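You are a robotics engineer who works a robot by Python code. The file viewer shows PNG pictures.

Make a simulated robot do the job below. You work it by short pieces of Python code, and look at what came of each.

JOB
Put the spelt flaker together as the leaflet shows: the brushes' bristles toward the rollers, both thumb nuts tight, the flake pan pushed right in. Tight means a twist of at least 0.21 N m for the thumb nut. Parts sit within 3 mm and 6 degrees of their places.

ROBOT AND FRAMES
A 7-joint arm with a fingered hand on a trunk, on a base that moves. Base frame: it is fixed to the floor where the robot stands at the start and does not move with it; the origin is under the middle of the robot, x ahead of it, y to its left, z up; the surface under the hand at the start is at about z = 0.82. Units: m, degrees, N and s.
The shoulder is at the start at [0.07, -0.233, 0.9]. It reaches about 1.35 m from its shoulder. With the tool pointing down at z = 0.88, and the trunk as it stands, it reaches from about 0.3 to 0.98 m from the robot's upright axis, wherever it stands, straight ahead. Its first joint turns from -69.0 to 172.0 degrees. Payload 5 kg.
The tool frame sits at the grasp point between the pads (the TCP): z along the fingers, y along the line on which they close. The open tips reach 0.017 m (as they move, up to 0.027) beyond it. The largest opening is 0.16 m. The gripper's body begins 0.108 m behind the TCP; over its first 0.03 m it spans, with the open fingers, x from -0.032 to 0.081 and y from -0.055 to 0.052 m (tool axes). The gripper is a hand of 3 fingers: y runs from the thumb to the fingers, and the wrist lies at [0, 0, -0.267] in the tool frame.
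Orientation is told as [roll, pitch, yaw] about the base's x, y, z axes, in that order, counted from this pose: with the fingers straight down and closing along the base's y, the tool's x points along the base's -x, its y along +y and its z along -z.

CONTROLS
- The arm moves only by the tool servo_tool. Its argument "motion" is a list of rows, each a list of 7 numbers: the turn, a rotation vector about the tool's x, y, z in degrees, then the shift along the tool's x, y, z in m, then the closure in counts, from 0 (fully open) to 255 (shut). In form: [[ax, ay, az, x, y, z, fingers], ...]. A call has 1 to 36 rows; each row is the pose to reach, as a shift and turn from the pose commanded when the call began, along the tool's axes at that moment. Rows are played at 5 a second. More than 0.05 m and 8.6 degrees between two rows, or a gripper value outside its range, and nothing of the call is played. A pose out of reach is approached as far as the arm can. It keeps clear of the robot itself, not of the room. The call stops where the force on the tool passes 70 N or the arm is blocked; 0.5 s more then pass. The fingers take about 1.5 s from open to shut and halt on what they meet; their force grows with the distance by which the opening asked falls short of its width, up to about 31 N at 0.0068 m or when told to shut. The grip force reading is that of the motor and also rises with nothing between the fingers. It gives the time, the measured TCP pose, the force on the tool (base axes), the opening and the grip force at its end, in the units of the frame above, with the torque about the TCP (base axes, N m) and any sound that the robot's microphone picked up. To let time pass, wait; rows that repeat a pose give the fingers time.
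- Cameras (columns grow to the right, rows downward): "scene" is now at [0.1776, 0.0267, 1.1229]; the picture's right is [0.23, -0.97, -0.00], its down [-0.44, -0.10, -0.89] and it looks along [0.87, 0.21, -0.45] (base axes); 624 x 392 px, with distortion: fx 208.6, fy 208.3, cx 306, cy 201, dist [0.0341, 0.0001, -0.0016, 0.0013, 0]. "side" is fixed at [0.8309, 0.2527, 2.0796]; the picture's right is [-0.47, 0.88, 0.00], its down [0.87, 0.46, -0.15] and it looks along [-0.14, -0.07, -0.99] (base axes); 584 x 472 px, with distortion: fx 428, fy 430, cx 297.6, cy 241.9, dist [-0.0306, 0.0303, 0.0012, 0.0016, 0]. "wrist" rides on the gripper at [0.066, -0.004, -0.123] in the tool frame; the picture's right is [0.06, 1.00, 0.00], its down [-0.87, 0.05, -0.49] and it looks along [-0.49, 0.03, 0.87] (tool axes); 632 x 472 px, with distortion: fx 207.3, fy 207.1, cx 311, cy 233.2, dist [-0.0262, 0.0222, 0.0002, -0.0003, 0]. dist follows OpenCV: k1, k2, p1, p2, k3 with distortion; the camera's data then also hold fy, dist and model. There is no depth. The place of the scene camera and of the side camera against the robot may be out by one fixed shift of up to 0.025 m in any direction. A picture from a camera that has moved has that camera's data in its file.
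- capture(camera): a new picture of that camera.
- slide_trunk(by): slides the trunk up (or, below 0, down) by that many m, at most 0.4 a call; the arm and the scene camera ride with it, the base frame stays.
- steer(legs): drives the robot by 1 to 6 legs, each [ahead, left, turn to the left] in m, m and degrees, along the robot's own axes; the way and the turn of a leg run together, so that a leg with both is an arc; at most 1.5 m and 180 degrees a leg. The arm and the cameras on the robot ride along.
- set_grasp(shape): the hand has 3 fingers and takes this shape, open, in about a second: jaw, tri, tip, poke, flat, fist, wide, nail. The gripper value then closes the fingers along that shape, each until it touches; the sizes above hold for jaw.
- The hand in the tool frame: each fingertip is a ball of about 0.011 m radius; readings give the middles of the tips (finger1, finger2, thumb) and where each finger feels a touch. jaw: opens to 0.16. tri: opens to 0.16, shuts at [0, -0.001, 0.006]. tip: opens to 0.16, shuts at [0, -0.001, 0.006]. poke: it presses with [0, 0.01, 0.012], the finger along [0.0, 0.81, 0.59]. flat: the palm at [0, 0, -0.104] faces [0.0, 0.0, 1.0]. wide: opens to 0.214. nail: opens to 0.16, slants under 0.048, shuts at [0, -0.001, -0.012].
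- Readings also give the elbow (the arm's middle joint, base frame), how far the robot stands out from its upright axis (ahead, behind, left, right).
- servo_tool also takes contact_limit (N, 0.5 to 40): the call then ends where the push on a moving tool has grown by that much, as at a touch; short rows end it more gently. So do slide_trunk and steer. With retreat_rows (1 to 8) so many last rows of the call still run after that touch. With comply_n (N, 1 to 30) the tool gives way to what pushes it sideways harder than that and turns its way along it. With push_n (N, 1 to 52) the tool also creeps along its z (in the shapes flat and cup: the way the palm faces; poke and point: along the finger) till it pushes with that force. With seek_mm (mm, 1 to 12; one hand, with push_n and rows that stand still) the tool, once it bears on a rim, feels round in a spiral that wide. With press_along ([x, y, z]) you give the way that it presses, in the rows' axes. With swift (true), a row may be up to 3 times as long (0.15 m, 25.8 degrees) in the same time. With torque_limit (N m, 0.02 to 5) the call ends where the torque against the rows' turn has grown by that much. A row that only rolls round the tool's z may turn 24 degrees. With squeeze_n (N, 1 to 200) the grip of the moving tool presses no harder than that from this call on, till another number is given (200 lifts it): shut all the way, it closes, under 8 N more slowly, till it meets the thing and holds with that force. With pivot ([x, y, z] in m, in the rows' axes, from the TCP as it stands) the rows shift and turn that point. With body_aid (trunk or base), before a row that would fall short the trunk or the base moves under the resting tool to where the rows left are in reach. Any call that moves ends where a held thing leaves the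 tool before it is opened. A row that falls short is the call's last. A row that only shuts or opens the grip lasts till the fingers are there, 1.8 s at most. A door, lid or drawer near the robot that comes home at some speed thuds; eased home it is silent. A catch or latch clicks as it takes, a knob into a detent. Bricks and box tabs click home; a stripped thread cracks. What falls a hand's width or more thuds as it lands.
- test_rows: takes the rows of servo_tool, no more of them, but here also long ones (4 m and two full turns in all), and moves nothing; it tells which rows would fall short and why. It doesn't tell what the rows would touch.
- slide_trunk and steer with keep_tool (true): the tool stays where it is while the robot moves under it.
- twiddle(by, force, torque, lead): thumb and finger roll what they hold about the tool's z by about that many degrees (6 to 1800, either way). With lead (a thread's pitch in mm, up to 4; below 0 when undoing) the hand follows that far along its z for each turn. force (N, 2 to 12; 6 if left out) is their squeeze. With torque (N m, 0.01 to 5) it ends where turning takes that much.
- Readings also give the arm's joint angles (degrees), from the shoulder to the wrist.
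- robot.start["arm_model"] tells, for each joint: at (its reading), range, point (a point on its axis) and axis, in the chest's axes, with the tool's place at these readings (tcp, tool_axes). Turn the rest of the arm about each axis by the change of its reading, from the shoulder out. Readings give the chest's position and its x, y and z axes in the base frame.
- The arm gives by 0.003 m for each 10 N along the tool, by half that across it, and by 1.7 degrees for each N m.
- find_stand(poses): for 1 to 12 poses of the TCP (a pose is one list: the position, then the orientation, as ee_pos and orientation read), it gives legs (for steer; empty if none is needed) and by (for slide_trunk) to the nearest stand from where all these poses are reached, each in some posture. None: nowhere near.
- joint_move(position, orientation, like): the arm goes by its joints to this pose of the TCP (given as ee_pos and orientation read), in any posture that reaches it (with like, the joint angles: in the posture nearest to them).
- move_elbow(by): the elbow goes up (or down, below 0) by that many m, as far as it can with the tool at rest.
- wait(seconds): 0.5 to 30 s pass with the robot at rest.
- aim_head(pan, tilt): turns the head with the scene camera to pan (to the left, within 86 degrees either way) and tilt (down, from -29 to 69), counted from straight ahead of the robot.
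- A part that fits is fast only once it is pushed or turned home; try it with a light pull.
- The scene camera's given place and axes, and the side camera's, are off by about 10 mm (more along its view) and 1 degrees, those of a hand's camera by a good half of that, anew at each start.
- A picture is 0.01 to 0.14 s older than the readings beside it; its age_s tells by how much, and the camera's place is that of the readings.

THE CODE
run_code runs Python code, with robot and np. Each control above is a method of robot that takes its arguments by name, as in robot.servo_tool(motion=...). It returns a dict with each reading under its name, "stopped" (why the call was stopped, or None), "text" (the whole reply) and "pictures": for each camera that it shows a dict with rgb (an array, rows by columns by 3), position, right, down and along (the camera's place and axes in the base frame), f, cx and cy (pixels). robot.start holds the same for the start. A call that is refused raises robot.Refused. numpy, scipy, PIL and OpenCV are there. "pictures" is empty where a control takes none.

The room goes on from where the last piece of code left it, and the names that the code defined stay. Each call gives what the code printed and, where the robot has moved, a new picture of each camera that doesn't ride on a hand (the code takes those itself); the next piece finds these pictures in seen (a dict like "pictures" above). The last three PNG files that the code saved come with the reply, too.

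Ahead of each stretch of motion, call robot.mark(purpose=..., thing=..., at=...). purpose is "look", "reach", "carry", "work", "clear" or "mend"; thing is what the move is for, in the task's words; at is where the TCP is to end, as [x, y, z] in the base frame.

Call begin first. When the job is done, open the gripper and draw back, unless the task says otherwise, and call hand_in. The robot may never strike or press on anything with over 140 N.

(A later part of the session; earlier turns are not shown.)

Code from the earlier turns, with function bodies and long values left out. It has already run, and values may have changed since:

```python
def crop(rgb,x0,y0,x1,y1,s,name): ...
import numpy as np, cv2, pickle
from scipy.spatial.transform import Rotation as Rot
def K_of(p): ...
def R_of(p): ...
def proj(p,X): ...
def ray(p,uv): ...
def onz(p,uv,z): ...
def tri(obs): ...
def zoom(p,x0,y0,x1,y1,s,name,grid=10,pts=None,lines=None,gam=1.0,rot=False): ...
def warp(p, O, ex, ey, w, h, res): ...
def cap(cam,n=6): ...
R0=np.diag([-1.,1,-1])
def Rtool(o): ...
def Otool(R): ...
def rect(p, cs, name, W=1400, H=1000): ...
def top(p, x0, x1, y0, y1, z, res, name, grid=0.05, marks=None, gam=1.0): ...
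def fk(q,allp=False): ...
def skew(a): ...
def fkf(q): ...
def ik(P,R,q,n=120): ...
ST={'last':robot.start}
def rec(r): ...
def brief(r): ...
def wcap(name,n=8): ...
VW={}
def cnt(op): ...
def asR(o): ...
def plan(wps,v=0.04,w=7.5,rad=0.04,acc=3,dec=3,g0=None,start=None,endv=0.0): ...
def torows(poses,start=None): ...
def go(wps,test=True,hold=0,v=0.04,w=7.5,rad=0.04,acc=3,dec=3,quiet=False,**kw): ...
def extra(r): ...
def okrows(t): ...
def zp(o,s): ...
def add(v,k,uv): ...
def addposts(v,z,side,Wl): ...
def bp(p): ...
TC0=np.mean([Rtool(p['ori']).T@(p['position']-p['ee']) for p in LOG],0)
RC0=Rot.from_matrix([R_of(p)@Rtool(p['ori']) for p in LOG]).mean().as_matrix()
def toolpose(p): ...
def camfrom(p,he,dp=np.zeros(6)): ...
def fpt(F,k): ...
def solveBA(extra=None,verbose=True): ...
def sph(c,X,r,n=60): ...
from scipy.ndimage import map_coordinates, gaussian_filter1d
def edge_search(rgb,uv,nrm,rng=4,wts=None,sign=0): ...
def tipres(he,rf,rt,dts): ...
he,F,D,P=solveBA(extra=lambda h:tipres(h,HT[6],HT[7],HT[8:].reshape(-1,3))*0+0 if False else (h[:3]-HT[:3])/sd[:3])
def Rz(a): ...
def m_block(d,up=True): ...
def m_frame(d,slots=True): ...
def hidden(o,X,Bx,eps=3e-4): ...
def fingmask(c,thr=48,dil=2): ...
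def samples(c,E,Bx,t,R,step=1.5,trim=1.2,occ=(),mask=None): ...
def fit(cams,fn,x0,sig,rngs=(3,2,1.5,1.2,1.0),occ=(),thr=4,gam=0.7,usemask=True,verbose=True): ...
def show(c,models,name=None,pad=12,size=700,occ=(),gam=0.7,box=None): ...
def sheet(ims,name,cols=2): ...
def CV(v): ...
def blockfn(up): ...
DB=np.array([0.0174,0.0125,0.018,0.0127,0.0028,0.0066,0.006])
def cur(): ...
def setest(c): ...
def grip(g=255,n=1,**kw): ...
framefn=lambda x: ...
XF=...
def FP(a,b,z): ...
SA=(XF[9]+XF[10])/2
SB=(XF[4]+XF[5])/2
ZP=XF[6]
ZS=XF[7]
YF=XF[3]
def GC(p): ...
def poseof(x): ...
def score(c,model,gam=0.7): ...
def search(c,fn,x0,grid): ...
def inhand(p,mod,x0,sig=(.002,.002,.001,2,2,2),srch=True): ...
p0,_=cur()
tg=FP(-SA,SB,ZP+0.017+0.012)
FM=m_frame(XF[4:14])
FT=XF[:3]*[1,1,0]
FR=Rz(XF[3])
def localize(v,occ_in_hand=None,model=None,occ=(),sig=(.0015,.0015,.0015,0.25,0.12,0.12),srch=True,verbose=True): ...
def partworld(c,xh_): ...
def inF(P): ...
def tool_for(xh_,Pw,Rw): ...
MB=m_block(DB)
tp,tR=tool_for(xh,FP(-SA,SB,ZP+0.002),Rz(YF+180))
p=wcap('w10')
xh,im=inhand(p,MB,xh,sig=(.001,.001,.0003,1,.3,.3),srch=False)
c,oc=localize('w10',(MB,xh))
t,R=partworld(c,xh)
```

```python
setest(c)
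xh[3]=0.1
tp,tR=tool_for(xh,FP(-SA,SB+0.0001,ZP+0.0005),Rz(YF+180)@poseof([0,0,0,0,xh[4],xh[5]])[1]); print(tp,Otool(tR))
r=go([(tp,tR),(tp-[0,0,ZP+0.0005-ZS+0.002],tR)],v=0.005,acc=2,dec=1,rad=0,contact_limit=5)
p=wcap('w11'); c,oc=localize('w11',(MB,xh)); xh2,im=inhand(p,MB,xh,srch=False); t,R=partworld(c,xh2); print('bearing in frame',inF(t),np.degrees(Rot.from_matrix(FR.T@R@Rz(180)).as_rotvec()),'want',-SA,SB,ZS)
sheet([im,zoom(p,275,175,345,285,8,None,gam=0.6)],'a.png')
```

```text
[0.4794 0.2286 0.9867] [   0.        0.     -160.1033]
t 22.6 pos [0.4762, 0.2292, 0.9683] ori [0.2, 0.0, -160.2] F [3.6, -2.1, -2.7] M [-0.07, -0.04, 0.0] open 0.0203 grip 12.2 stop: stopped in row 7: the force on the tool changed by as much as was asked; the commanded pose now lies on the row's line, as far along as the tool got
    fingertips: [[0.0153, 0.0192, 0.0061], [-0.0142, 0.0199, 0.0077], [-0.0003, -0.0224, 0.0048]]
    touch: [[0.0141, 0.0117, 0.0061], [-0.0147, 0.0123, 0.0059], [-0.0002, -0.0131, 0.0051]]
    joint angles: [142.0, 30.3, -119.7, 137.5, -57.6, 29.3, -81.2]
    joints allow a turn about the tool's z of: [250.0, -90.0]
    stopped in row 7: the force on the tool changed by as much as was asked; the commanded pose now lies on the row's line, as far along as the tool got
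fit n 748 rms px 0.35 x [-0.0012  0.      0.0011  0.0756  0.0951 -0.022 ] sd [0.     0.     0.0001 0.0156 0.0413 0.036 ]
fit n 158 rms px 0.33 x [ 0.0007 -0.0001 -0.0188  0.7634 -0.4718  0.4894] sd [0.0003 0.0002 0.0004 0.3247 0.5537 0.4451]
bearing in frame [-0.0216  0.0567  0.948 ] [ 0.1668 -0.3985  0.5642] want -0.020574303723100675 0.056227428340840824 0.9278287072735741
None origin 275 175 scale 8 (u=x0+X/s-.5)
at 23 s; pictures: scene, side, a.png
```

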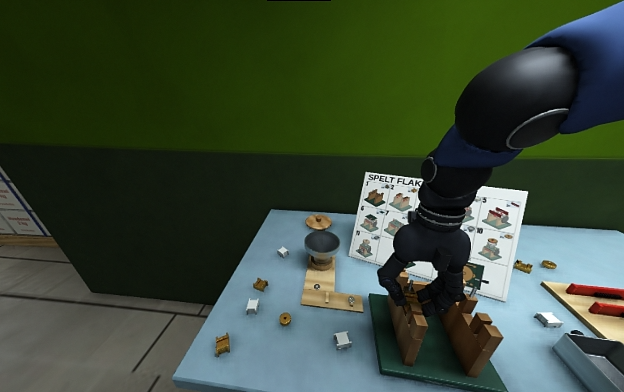

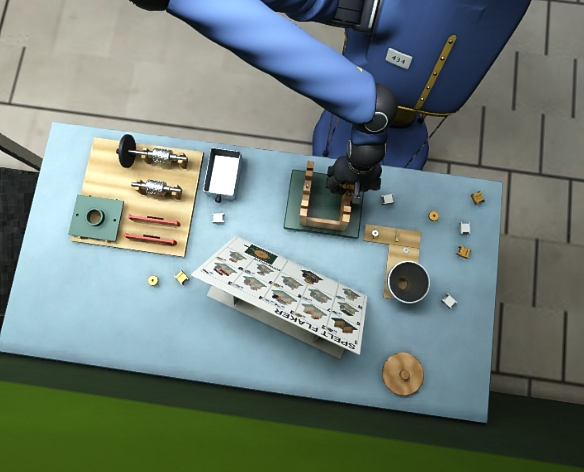

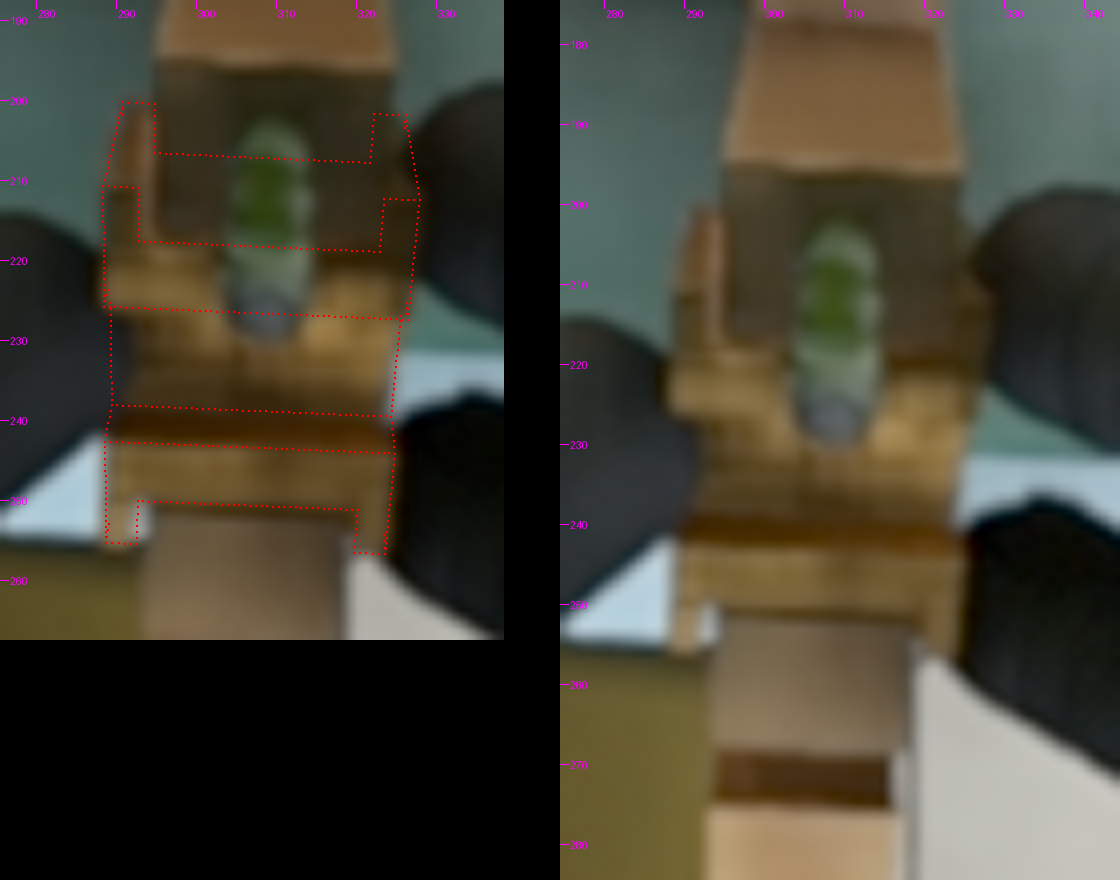

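```python
setest(c); p0,Rc=cur()
d=FR@np.array([0.0008,-0.0008,0])
r=go([(p0+d-[0,0,0.002],Rc),(p0+d*1.5-[0,0,0.025],Rc)],v=0.005,acc=1,dec=1,rad=0,contact_limit=9)
p=wcap('w12'); c,oc=localize('w12',(MB,xh)); t,R=partworld(c,xh); print('bearing in frame',inF(t),np.degrees(Rot.from_matrix(FR.T@R@Rz(180)).as_rotvec()),'want',-SA,SB,ZS, 'F',FR.T@r['ft_force'])
sheet([show(c,[(*MB,t,R)]),zoom(p,275,175,345,285,8,None,gam=0.6)],'a.png')
```

```text
t 24.6 pos [0.4781, 0.2268, 0.9475] ori [0.1, 0.3, -160.1] F [0.4, -0.2, 2.8] M [-0.02, -0.02, 0.02] open 0.0207 grip 11.7 stop: stopped in row 6: the force on the tool changed by as much as was asked; the commanded pose now lies on the row's line, as far along as the tool got
    fingertips: [[0.0153, 0.0192, 0.0061], [-0.0152, 0.0196, 0.0061], [0.0001, -0.023, 0.0049]]
    touch: [[0.0145, 0.0115, 0.0061], [-0.0149, 0.0107, 0.0062], [0.0, -0.0138, 0.0049]]
    joint angles: [140.0, 30.2, -120.1, 138.2, -57.4, 26.3, -80.9]
    joints allow a turn about the tool's z of: [250.0, -90.0]
    stopped in row 6: the force on the tool changed by as much as was asked; the commanded pose now lies on the row's line, as far along as the tool got
fit n 823 rms px 0.39 x [-0.0006 -0.0019  0.0009 -0.008   0.0633  0.081 ] sd [0.     0.     0.     0.0142 0.0289 0.028 ]
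bearing in frame [-0.0206  0.0565  0.929 ] [ 0.3753 -1.1455  0.0031] want -0.020574303723100675 0.056227428340840824 0.9278287072735741 F [ 0.3075 -0.3247  2.8   ]
None origin 275 175 scale 8 (u=x0+X/s-.5)
at 25 s; pictures: scene, side, a.png
```

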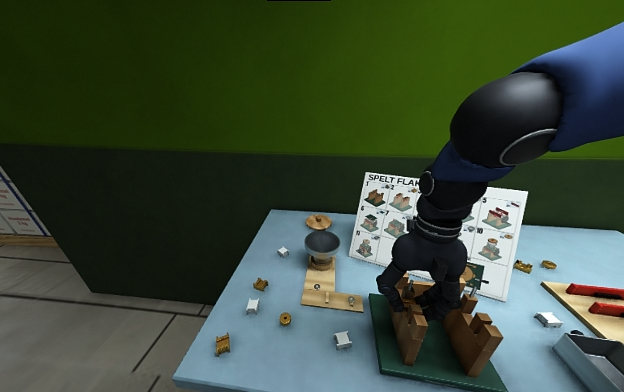

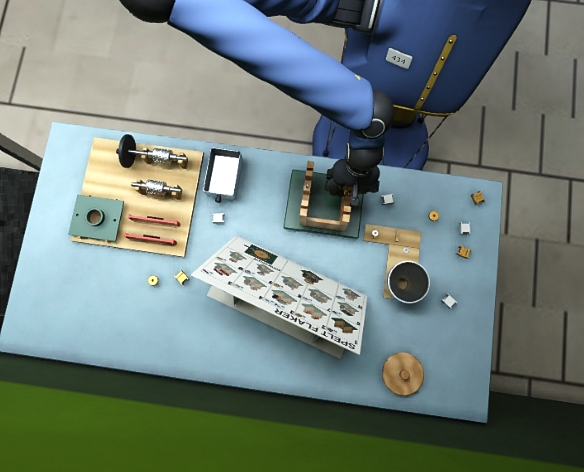

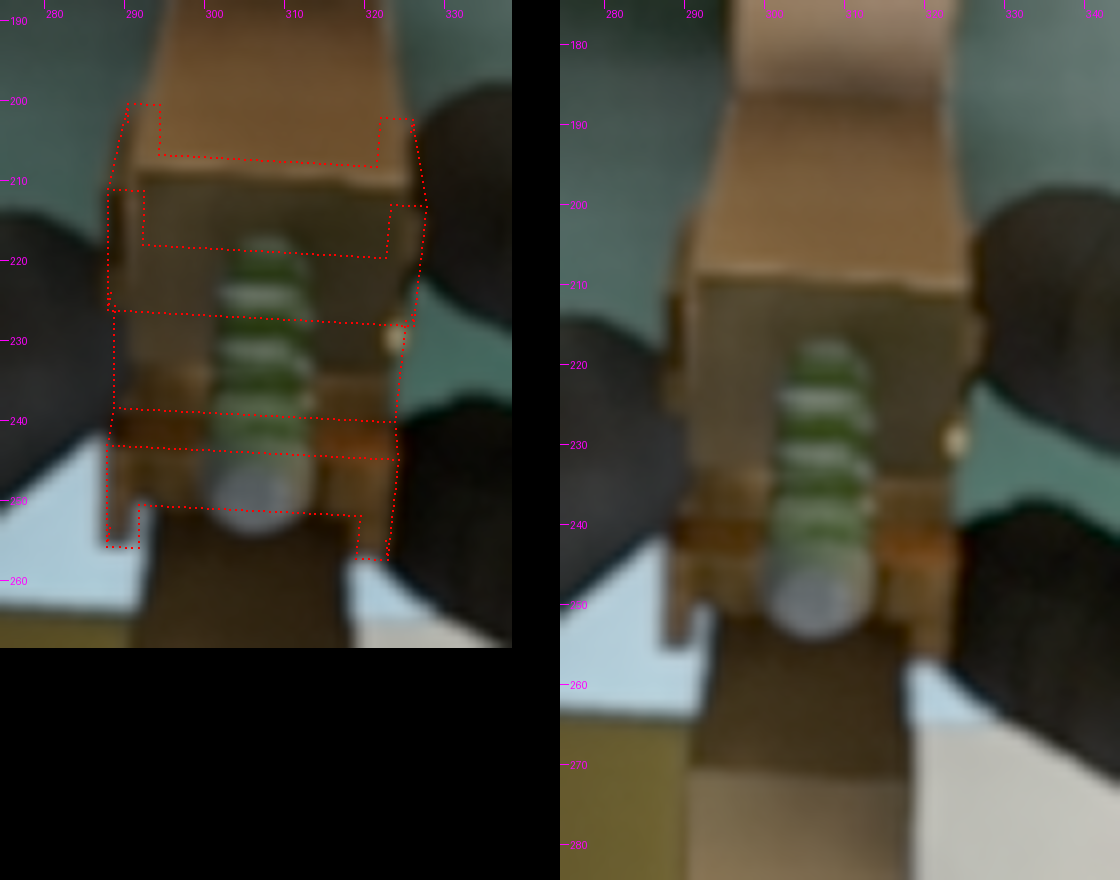

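```python
ZT=0.8205
def fitblock(views,xy,yaw,up=True,d=None,srch=True,z=None,sigz=0.001):
    d=DB if d is None else d; mod=m_block(d,up); fn=lambda x:(*mod,x[:3],Rz(x[3])); cs_=[CV(v) for v in views]
    x0=np.r_[xy,ZT if z is None else z,yaw]
    if srch: x0=search(cs_[0],fn,x0,[(0,np.arange(-6,6.1,1.2)*1e-3),(1,np.arange(-6,6.1,1.2)*1e-3),(3,[-8,-4,0,4,8] if srch is True else [0])])
    x=fit(cs_,fn,x0,[.003,.003,sigz,4],rngs=(2,1.5,1.2,1.0)); return x,[show(c,[fn(x)],size=450) for c in cs_]
x4,i4=fitblock(['w5'],[0.286,0.577],55); x3,i3=fitblock(['w5','w4','w3'],[0.455,0.606],92)
sheet(i4+i3,'a.png')
def release(op=0.045,up=0.07):
    p0,Rc=cur(); return [(p0,Rc,cnt(op)),(p0+[0,0,up],Rc)]
def letgo(op,**kw):
    r=rec(robot.servo_tool(motion=[[0,0,0,0,0,0,cnt(op)]],**kw)); ST['g']=cnt(op); brief(r); return r
robot.mark(purpose='clear',thing='brass bearing',at=list(FP(-SA,SB,1.03)))
letgo(0.045)
robot.mark(purpose='reach',thing='second brass bearing',at=[x4[0],x4[1],0.839])
p0,Rc=cur()
r=go([(p0+[0,0,0.10],Rc),([0.34,0.46,1.02],220),([x4[0],x4[1],0.95],x4[3]+180),([x4[0],x4[1],0.875],x4[3]+180)],rad=0.04)
p=wcap('w13'); x4,i4=fitblock(['w13'],x4[:2],x4[3]); sheet(i4+[zoom(p,200,120,420,300,3,None,gam=0.7)],'b.png')
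```

```text
fit n 105 rms px 0.32 x [ 0.2856  0.576   0.8207 50.2911] sd [0.0004 0.0008 0.0008 0.5842]
fit n 316 rms px 0.42 x [ 0.4537  0.606   0.8211 94.282 ] sd [0.0001 0.0004 0.0003 0.286 ]
t 26.6 pos [0.4779, 0.2263, 0.9473] ori [0.1, 0.3, -160.0] F [0.4, 0.4, -0.9] M [-0.01, 0.0, 0.01] open 0.0437 grip 0.1 stop: None
t 31.0 pos [0.2842, 0.5762, 0.877] ori [-0.3, -0.2, -129.6] F [-0.4, 0.2, 0.6] M [-0.01, -0.01, -0.02] open 0.0437 grip 0.1 stop: None
    fingertips: [[0.0158, 0.0333, 0.0057], [-0.015, 0.0329, 0.0062], [-0.0001, -0.0349, 0.0053]]
    joint angles: [133.1, -12.6, -106.7, 118.1, -46.2, 24.9, -81.2]
    joints allow a turn about the tool's z of: [260.0, -70.0]
fit n 157 rms px 0.25 x [ 0.2854  0.5747  0.8208 50.2595] sd [0.0002 0.0002 0.0005 0.254 ]
None origin 200 120 scale 3 (u=x0+X/s-.5)
at 31 s; pictures: scene, side, a.png, b.png
```

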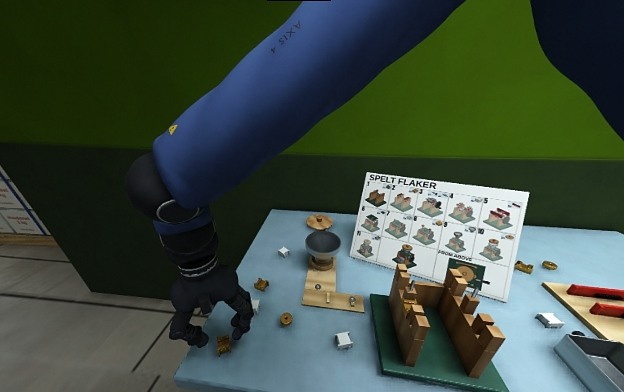

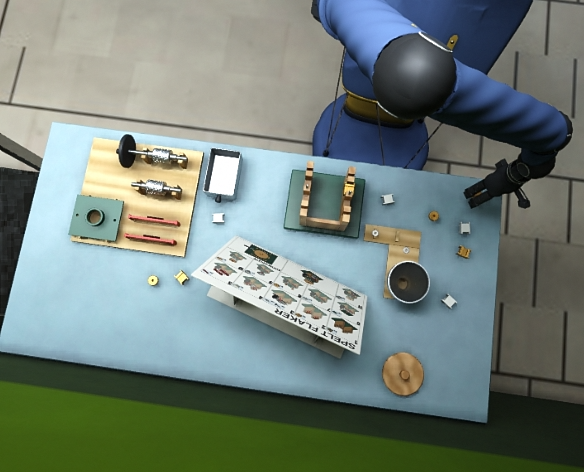

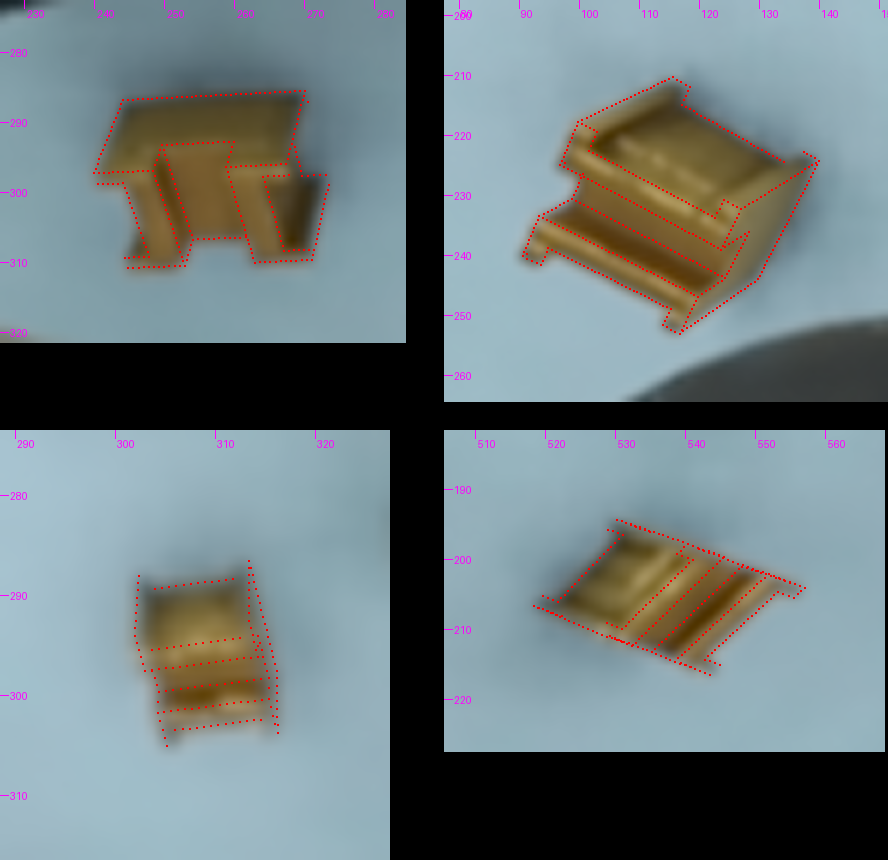

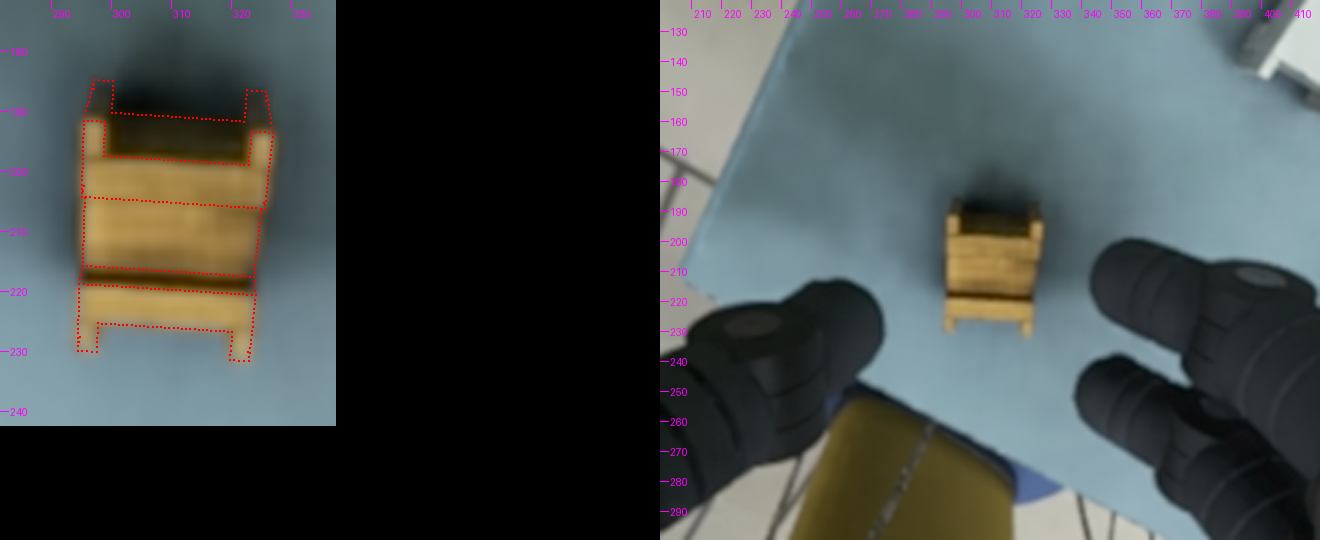

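```python
def pick_block(v,x,yaw,dz=0.0183,sq=12,op=0.036):
    setest(CV(v))
    r=go([([x[0],x[1],x[2]+dz],yaw,cnt(op))],v=0.02,acc=2,dec=2)
    r=grip(255,n=3,squeeze_n=sq); return r
def hover_check(v,mod,xh0,want,yawoff,name='a.png',occ=(),model=None):
    p=wcap(v)
    xh,im=inhand(p,mod,xh0,sig=(.001,.001,.0004,1,.5,.5))
    c,oc=localize(v,(mod,xh),occ=occ,model=model); t,R=partworld(c,xh)
    print('D',D[v],'part in frame',inF(t),np.degrees(Rot.from_matrix(FR.T@R@Rz(yawoff)).as_rotvec()),'want',want)
    sheet([im,show(c,[(*(model or FM),FT,FR)],occ=oc,size=800)],name); setest(c); return xh,c
pick_block('w13',x4,x4[3]+180)
p=wcap('w14'); xh,im=inhand(p,MB,[0,-0.0008,-0.018,0,0,0],sig=(.001,.001,.0005,1,.5,.5)); im.save('b.png')
assert ST['last']['grip_force']>8
robot.mark(purpose='carry',thing='brass bearing to the left rear slot',at=list(FP(SA,SB,ZS+0.018)))
p0,Rc=cur(); tg,tR=tool_for(xh,FP(SA,SB,ZP+0.006),Rz(YF+180))
r=go([(p0+[0,0,0.08],Rc),(FP(0.0,0.17,1.05),210),(tg+[0,0,0.055],YF+180),(tg,YF+180)])
xh,c=hover_check('w15',MB,xh,(SA,SB),180)
```

```text
t 32.1 pos [0.2849, 0.573, 0.8378] ori [0.0, 0.2, -129.7] F [0.4, 0.3, 1.7] M [-0.05, -0.04, 0.02] open 0.0363 grip 0.0 stop: None
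    fingertips: [[0.0149, 0.0284, 0.0059], [-0.0154, 0.0281, 0.0053], [0.0002, -0.0289, 0.0034]]
    touch: [[0.0117, 0.0259, 0.0175], [-0.0175, 0.0257, 0.0182], -]
    joint angles: [131.0, -14.5, -109.3, 118.5, -45.1, 21.1, -80.7]
    joints allow a turn about the tool's z of: [260.0, -50.0]
t 33.2 pos [0.285, 0.573, 0.8381] ori [-0.2, 0.1, -129.6] F [-0.3, -0.7, 2.3] M [-0.01, -0.02, 0.03] open 0.0217 grip 11.9 stop: None
    mean force: [0.0, 0.11, 2.26]
    fingertips: [[0.0149, 0.021, 0.0048], [-0.0146, 0.0207, 0.0057], [-0.0004, -0.0227, 0.0052]]
    touch: [[0.015, 0.0142, 0.0093], [-0.0146, 0.0123, 0.0066], [-0.0002, -0.0153, 0.0069]]
    joint angles: [131.0, -14.4, -109.3, 118.6, -45.0, 21.1, -80.7]
    joints allow a turn about the tool's z of: [260.0, -50.0]
fit n 131 rms px 0.37 x [-0.0007 -0.0005 -0.0179  0.3602 -0.0629 -0.1153] sd [0.0003 0.0001 0.0004 0.3132 0.4434 0.3854]
t 37.6 pos [0.5158, 0.2433, 0.9945] ori [0.0, 0.1, -160.0] F [0.0, 0.4, -1.1] M [-0.04, 0.0, 0.01] open 0.0222 grip 11.7 stop: None
    fingertips: [[0.0149, 0.021, 0.0048], [-0.0146, 0.0207, 0.0057], [0.0, -0.0225, 0.0042]]
    touch: [[0.0152, 0.0125, 0.0058], [-0.0144, 0.0139, 0.0058], [-0.0001, -0.0129, 0.0049]]
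    joint angles: [143.5, 29.0, -121.8, 131.5, -57.8, 32.3, -86.5]
    joints allow a turn about the tool's z of: [260.0, -80.0]
fit n 180 rms px 0.35 x [-0.0011  0.0001 -0.0177  0.5734 -0.2207  0.37  ] sd [0.0002 0.0001 0.0003 0.2592 0.3975 0.3357]
fit n 351 rms px 0.38 x [-0.0014 -0.0008  0.001   0.0617 -0.0335 -0.0306] sd [0.0001 0.0001 0.0001 0.0349 0.0789 0.0633]
D [ 0.0014  0.0008 -0.001   0.0006  0.0005 -0.0011] part in frame [0.0225 0.0577 0.9756] [ 0.2375 -0.4325  0.5183] want (np.float64(0.020574303723100675), np.float64(0.056227428340840824))
at 38 s; pictures: scene, side, b.png, a.png
```

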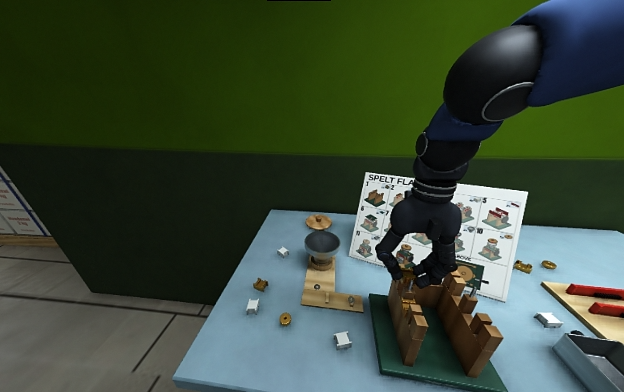

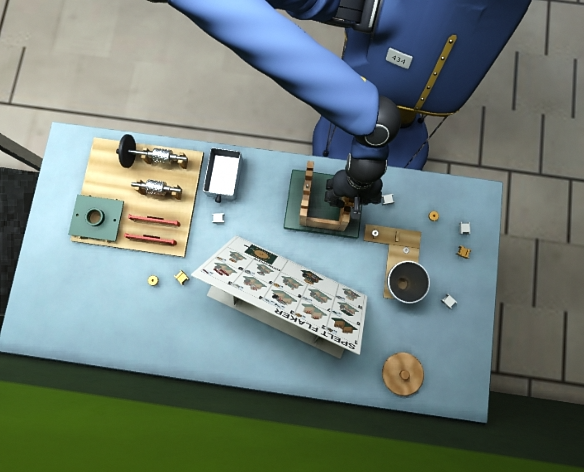

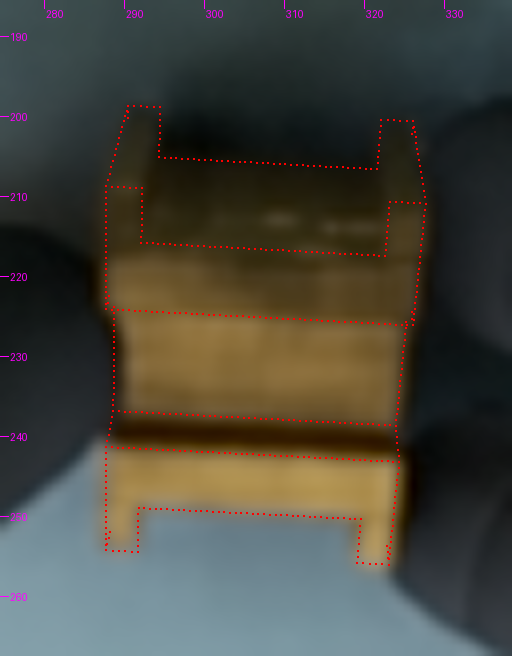

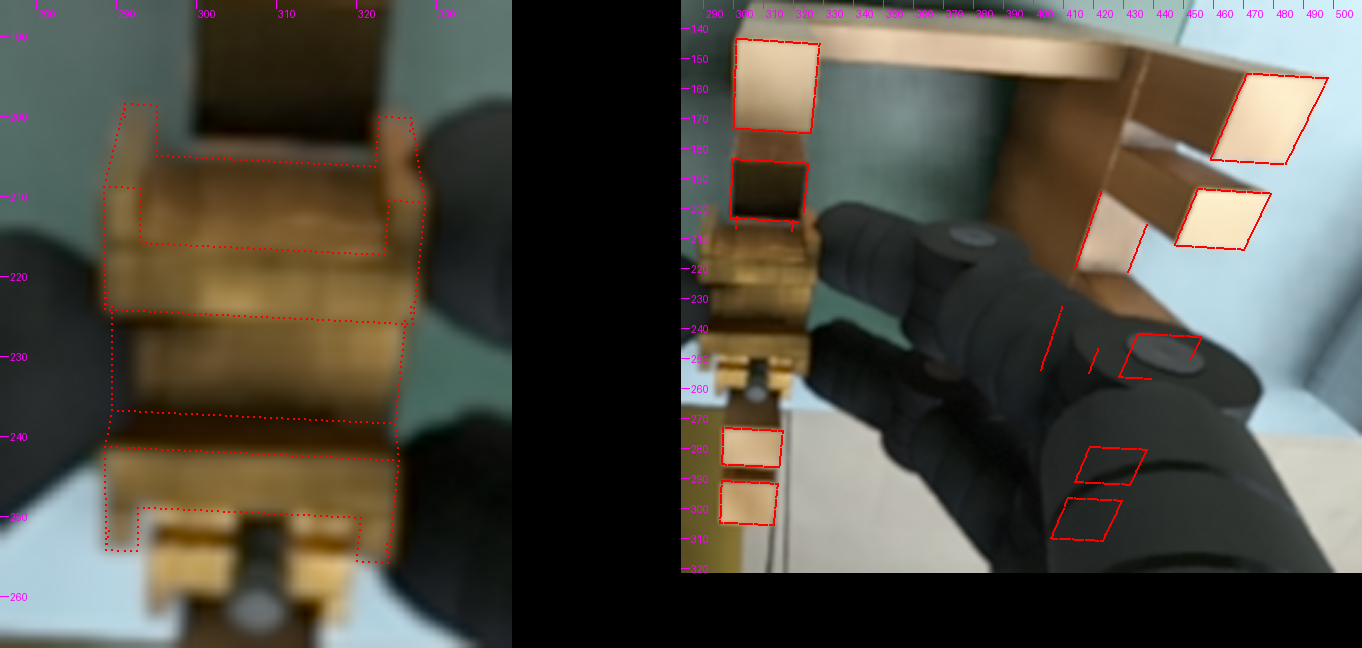

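```python
def insert(xh,a,b,ztop,zbot,yaw,lim=8,over=0.0015,v=0.005,keeptilt=True):
    Rw=Rz(yaw)@poseof([0,0,0,0,xh[4],xh[5]])[1] if keeptilt else Rz(yaw)
    tp,tR=tool_for(xh,FP(a,b,ztop),Rw)
    r=go([(tp,tR),(tp-[0,0,ztop-zbot+over],tR)],v=v,acc=2,dec=1,rad=0,contact_limit=lim)
    print('F in frame',FR.T@r['ft_force']); return r
def seat_check(v,mod,xh,yawoff,name='a.png',occ=(),model=None):
    p=wcap(v); c,oc=localize(v,(mod,xh),occ=occ,model=model); t,R=partworld(c,xh); print('part in frame',inF(t),np.degrees(Rot.from_matrix(FR.T@R@Rz(yawoff)).as_rotvec())); setest(c)
    sheet([show(c,[(*mod,t,R)]),zoom(p,265,165,355,295,6,None,gam=0.6)],name); return c
r=insert(xh,SA,SB,ZP+0.003,ZS,YF+180)
c=seat_check('w16',MB,xh,180)
```

```text
t 40.6 pos [0.5145, 0.2428, 0.9473] ori [0.0, 0.0, -160.5] F [0.3, 0.6, 2.7] M [-0.04, 0.03, -0.02] open 0.0222 grip 11.7 stop: stopped in row 11: the force on the tool changed by as much as was asked; the commanded pose now lies on the row's line, as far along as the tool got
    fingertips: [[0.0149, 0.021, 0.0048], [-0.0146, 0.0207, 0.0057], [0.0, -0.0225, 0.0042]]
    touch: [[0.0153, 0.0123, 0.006], [-0.0146, 0.0127, 0.0063], [0.0005, -0.0133, 0.0039]]
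    joint angles: [139.8, 28.5, -123.3, 133.2, -56.3, 26.9, -84.6]
    joints allow a turn about the tool's z of: [250.0, -90.0]
    stopped in row 11: the force on the tool changed by as much as was asked; the commanded pose now lies on the row's line, as far along as the tool got
F in frame [0.4871 0.4612 2.7   ]
fit n 535 rms px 0.32 x [-0.0013 -0.0015  0.001   0.0169 -0.0433  0.0485] sd [0.     0.     0.0001 0.0213 0.0476 0.0381]
part in frame [0.0206 0.057  0.9291] [ 0.2238 -0.4291  0.0519]
None origin 265 165 scale 6 (u=x0+X/s-.5)
at 41 s; pictures: scene, side, a.png
```

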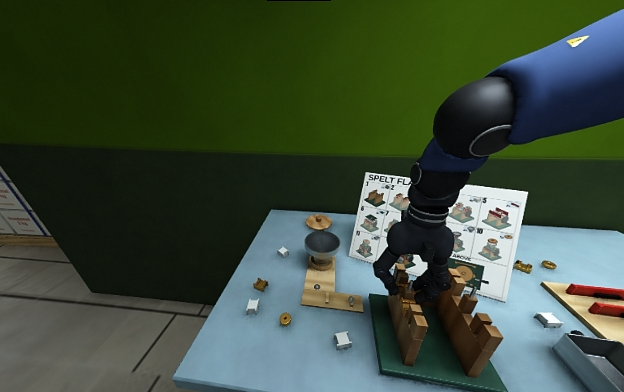

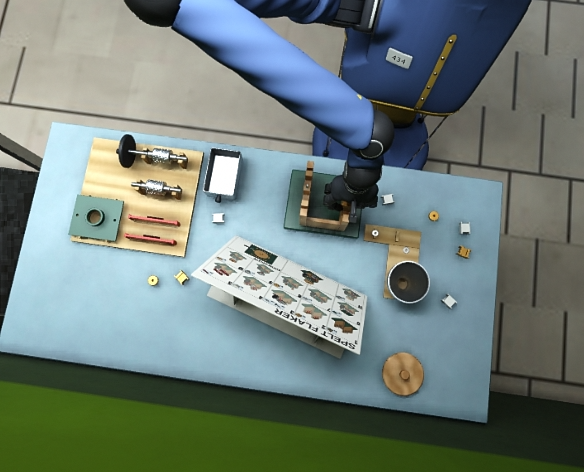

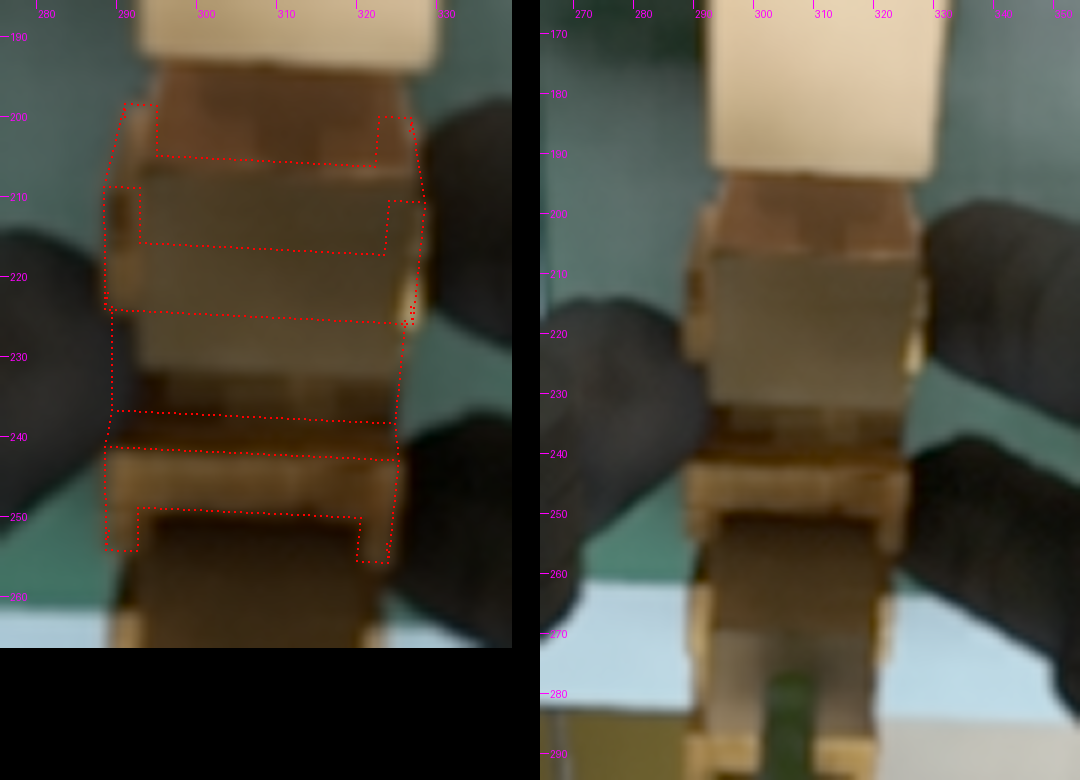

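```python
def onplane(c,uv,n,d):
    r_=ray(c,uv); t=(d-c['position']@n)/(r_@n); return c['position']+r_*t[:,None]
g=GC(VW['w5'])
print('thumb joints (G frame: z up, -x toward camera)',onplane(g,[[220,229],[135,268]],np.array([1.,0,0]),-0.0125))
print('finger joints',onplane(g,[[412,214],[479,258]],np.array([1.,0,0]),-0.0265),VW['w5']['tips'])
g=GC(VW['w15']); zoom(g,100,170,560,400,3,'b.png',gam=0.5)
DK=np.array([0.0174,0.0125,0.021,0.0127,0.0028,0.0066,0.005])
fnk=blockfn(False)
xk2=fit([CV('w9'),CV('w4'),CV('w3'),CV('w2')],fnk,np.r_[fitblock(['w4','w3','w9'],[0.417,0.34],127,False,DK)[0],DK],[.002,.002,.0005,3]+[.002]*7)
DK=xk2[4:].copy()
xk3,ik3=fitblock(['w3','w4'],[0.388,0.578],25,False,DK)
sheet([show(CV(v),[fnk(xk2)],size=450) for v in ('w9','w4','w3','w2')]+ik3,'a.png',3)
```

```text
thumb joints (G frame: z up, -x toward camera) [[-0.0125 -0.0481  0.0206]
 [-0.0125 -0.0683  0.0557]]
finger joints [[-0.0265  0.0563  0.0163]
 [-0.0265  0.066   0.0554]] [[0.0149, 0.0409, 0.0062], [-0.0156, 0.042, 0.0067], [0.0007, -0.0414, 0.0053]]
b.png origin 100 170 scale 3 (u=x0+X/s-.5)
fit n 221 rms px 0.39 x [  0.4176   0.3417   0.8174 128.9529] sd [0.0001 0.0002 0.0004 0.3626]
fit n 317 rms px 0.39 x [  0.4175   0.3417   0.82   128.9571   0.0173   0.0127   0.0178   0.0129   0.0035   0.0068   0.0147] sd [0.0001 0.0001 0.0006 0.2872 0.0002 0.0001 0.0006 0.0001 0.0002 0.0005 0.0016]
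fit n 153 rms px 0.32 x [ 0.3884  0.5786  0.821  26.9414] sd [0.0002 0.0008 0.0007 0.5152]
at 41 s; pictures: b.png, a.png
```

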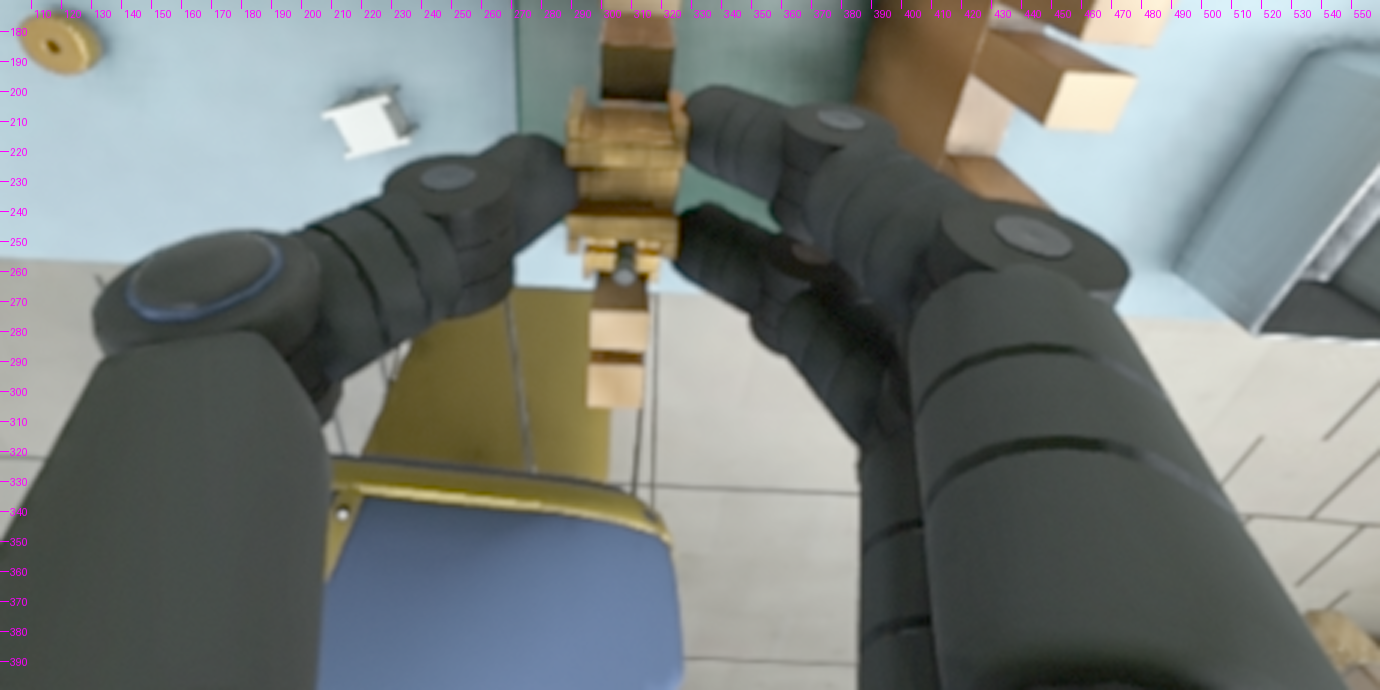

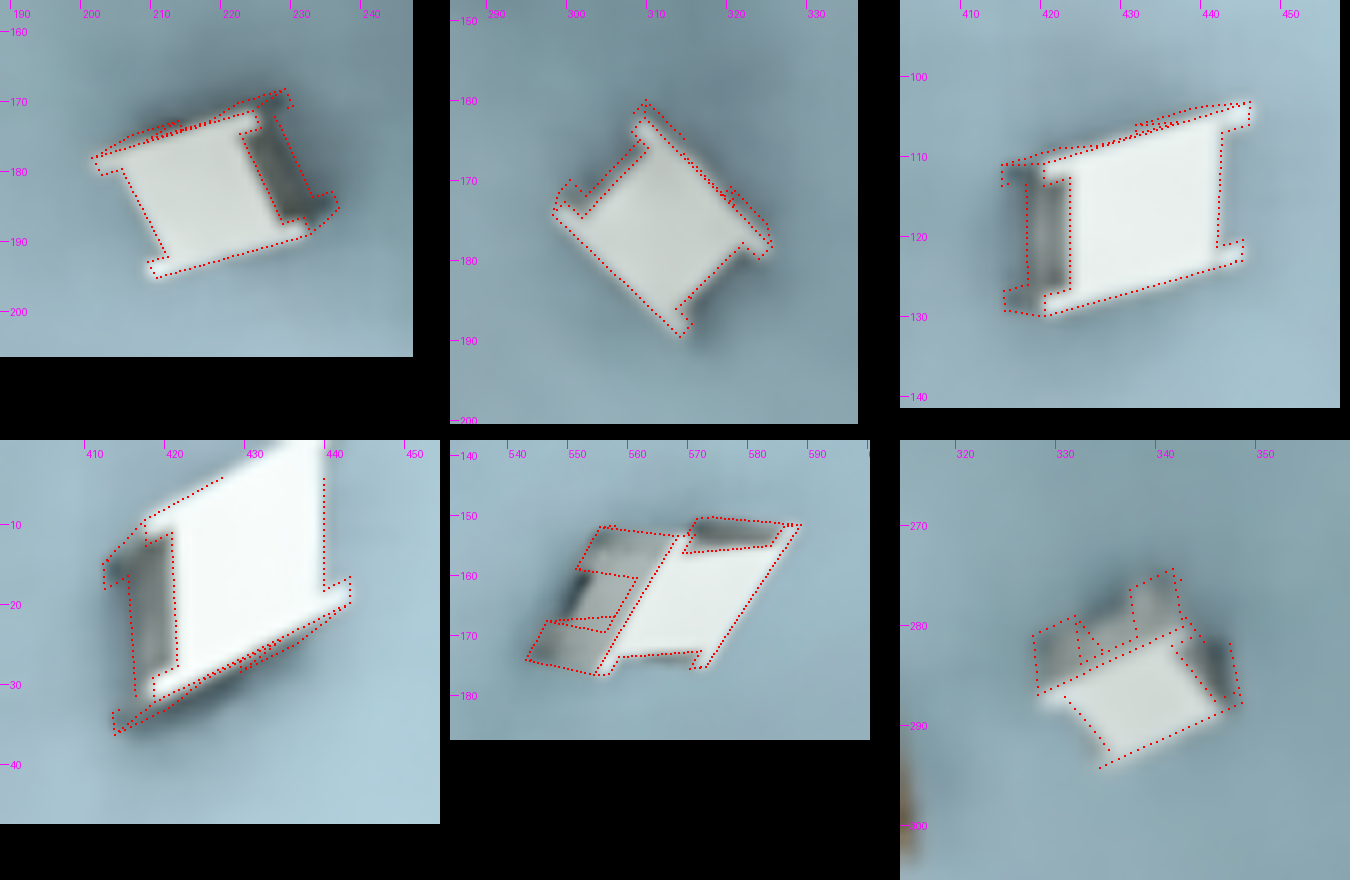

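```python
DK=DB.copy(); MK=m_block(DK,False)
robot.mark(purpose='clear',thing='brass bearing',at=list(FP(SA,SB,1.03)))
letgo(0.042)
robot.mark(purpose='reach',thing='third brass bearing',at=[x3[0],x3[1],0.839])
p0,Rc=cur()
r=go([(p0+[0,0,0.10],Rc),([0.45,0.48,1.02],245),([x3[0],x3[1],0.96],x3[3]+180),([x3[0],x3[1],0.875],x3[3]+180)],rad=0.04)
p=wcap('w17'); x3,i3=fitblock(['w17'],x3[:2],x3[3]); sheet(i3+[zoom(p,200,120,420,300,3,None,gam=0.7)],'b.png')
```

```text
t 41.9 pos [0.514, 0.2418, 0.9483] ori [0.0, 0.0, -160.5] F [-0.3, 0.1, 0.1] M [0.0, 0.03, 0.0] open 0.0418 grip 0.2 stop: None
t 46.2 pos [0.4524, 0.6058, 0.8729] ori [0.2, -0.1, -85.9] F [0.2, -0.2, -0.3] M [0.03, 0.01, -0.02] open 0.0423 grip 0.1 stop: None
    fingertips: [[0.0149, 0.0305, 0.0064], [-0.0161, 0.0317, 0.0055], [-0.0006, -0.0334, 0.0058]]
    joint angles: [132.1, -10.8, -119.9, 104.9, -43.0, 30.6, -141.6]
    joints allow a turn about the tool's z of: [320.0, -30.0]
fit n 157 rms px 0.25 x [ 0.454   0.6045  0.8202 94.7298] sd [0.0001 0.0002 0.0005 0.2421]
None origin 200 120 scale 3 (u=x0+X/s-.5)
at 46 s; pictures: scene, side, b.png
```

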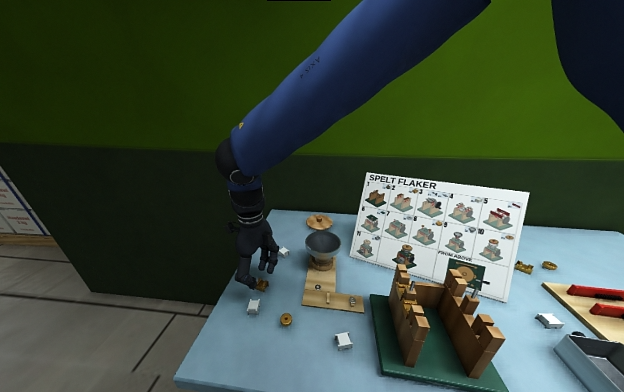

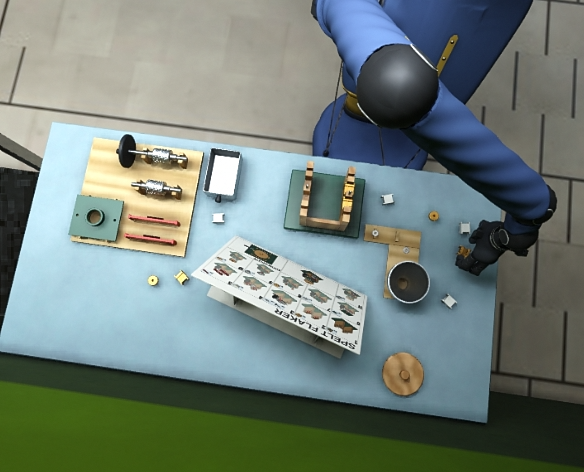

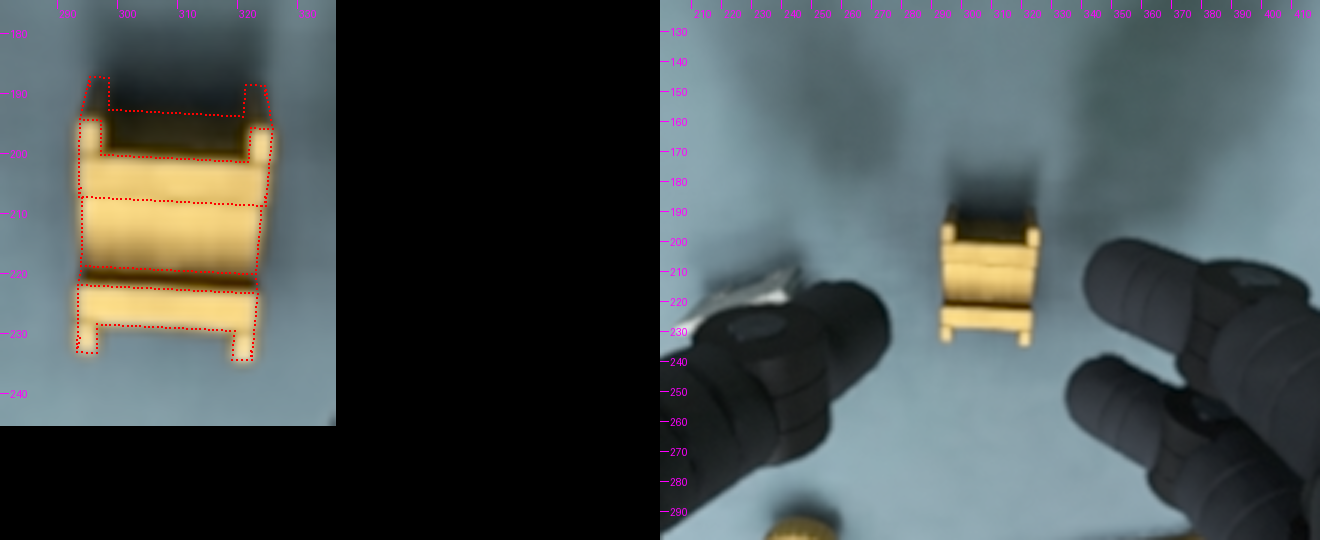

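```python
pick_block('w17',x3,x3[3]+180,dz=0.0188)
p=wcap('w18'); xh,im=inhand(p,MB,[0,-0.0008,-0.018,0,0,0],sig=(.001,.001,.0005,1,.5,.5)); im.save('b.png')
assert ST['last']['grip_force']>8
robot.mark(purpose='carry',thing='brass bearing to the right front slot',at=list(FP(-SA,-SB,ZS+0.018)))
p0,Rc=cur(); tg,tR=tool_for(xh,FP(-SA,-SB,ZP+0.006),Rz(YF+180)); tg-=[0.0013,0.001,-0.001]
r=go([(p0+[0,0,0.11],Rc),(FP(-0.01,0.15,1.055),225),(tg+[0,0,0.06],YF+180),(tg,YF+180)])
xh,c=hover_check('w19',MB,xh,(-SA,-SB),180)
```

```text
t 47.2 pos [0.4574, 0.6033, 0.8395] ori [0.0, -0.1, -85.2] F [0.8, -0.5, 0.7] M [0.02, 0.0, -0.05] open 0.0372 grip 0.0 stop: None
    fingertips: [[0.015, 0.0277, 0.0066], [-0.0155, 0.0283, 0.0063], [0.0, -0.0286, 0.0038]]
    joint angles: [129.7, -11.6, -121.5, 105.0, -42.3, 28.1, -142.2]
    joints allow a turn about the tool's z of: [320.0, -30.0]
t 48.8 pos [0.4575, 0.6032, 0.8395] ori [0.0, -0.1, -85.2] F [-0.7, -0.2, 0.0] M [0.0, 0.04, 0.01] open 0.0207 grip 12.1 stop: None
    mean force: [0.07, -0.21, 0.22]
    fingertips: [[0.0147, 0.0215, 0.0054], [-0.0144, 0.0198, 0.0063], [0.0, -0.0222, 0.005]]
    touch: [[0.0153, 0.0112, 0.0071], [-0.0147, 0.0118, 0.006], [0.0002, -0.0127, 0.0049]]
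    joint angles: [129.7, -11.6, -121.5, 105.0, -42.3, 28.0, -142.2]
    joints allow a turn about the tool's z of: [320.0, -30.0]
fit n 156 rms px 0.40 x [-0.0025 -0.0001 -0.0168 -0.134  -0.2525  1.5349] sd [0.0005 0.0001 0.0006 0.2621 0.4739 0.5476]
t 53.8 pos [0.5118, 0.1241, 0.9931] ori [0.0, -0.1, -159.9] F [0.1, 0.4, -1.0] M [0.01, -0.01, 0.02] open 0.0206 grip 11.8 stop: None
    fingertips: [[0.0147, 0.0215, 0.0054], [-0.0144, 0.0198, 0.0063], [0.0, -0.0222, 0.005]]
    touch: [[0.0148, 0.0114, 0.0053], [-0.0149, 0.0124, 0.0069], [0.0, -0.0126, 0.0048]]
    joint angles: [147.0, 42.8, -124.6, 138.0, -65.9, 31.9, -95.8]
    joints allow a turn about the tool's z of: [260.0, -70.0]
fit n 176 rms px 0.36 x [-0.0019 -0.0004 -0.0174 -0.5456 -1.0465  1.066 ] sd [0.0002 0.0001 0.0003 0.2865 0.4988 0.3535]
fit n 613 rms px 0.35 x [-0.0014 -0.0006  0.0007 -0.0195  0.0096  0.1739] sd [0.0001 0.     0.0001 0.0199 0.0542 0.0588]
D [ 0.0014  0.0006 -0.0007 -0.0002 -0.003   0.0003] part in frame [-0.021  -0.0539  0.9751] [ 0.9798 -1.1285 -0.3699] want (np.float64(-0.020574303723100675), np.float64(-0.056227428340840824))
at 54 s; pictures: scene, side, b.png, a.png
```

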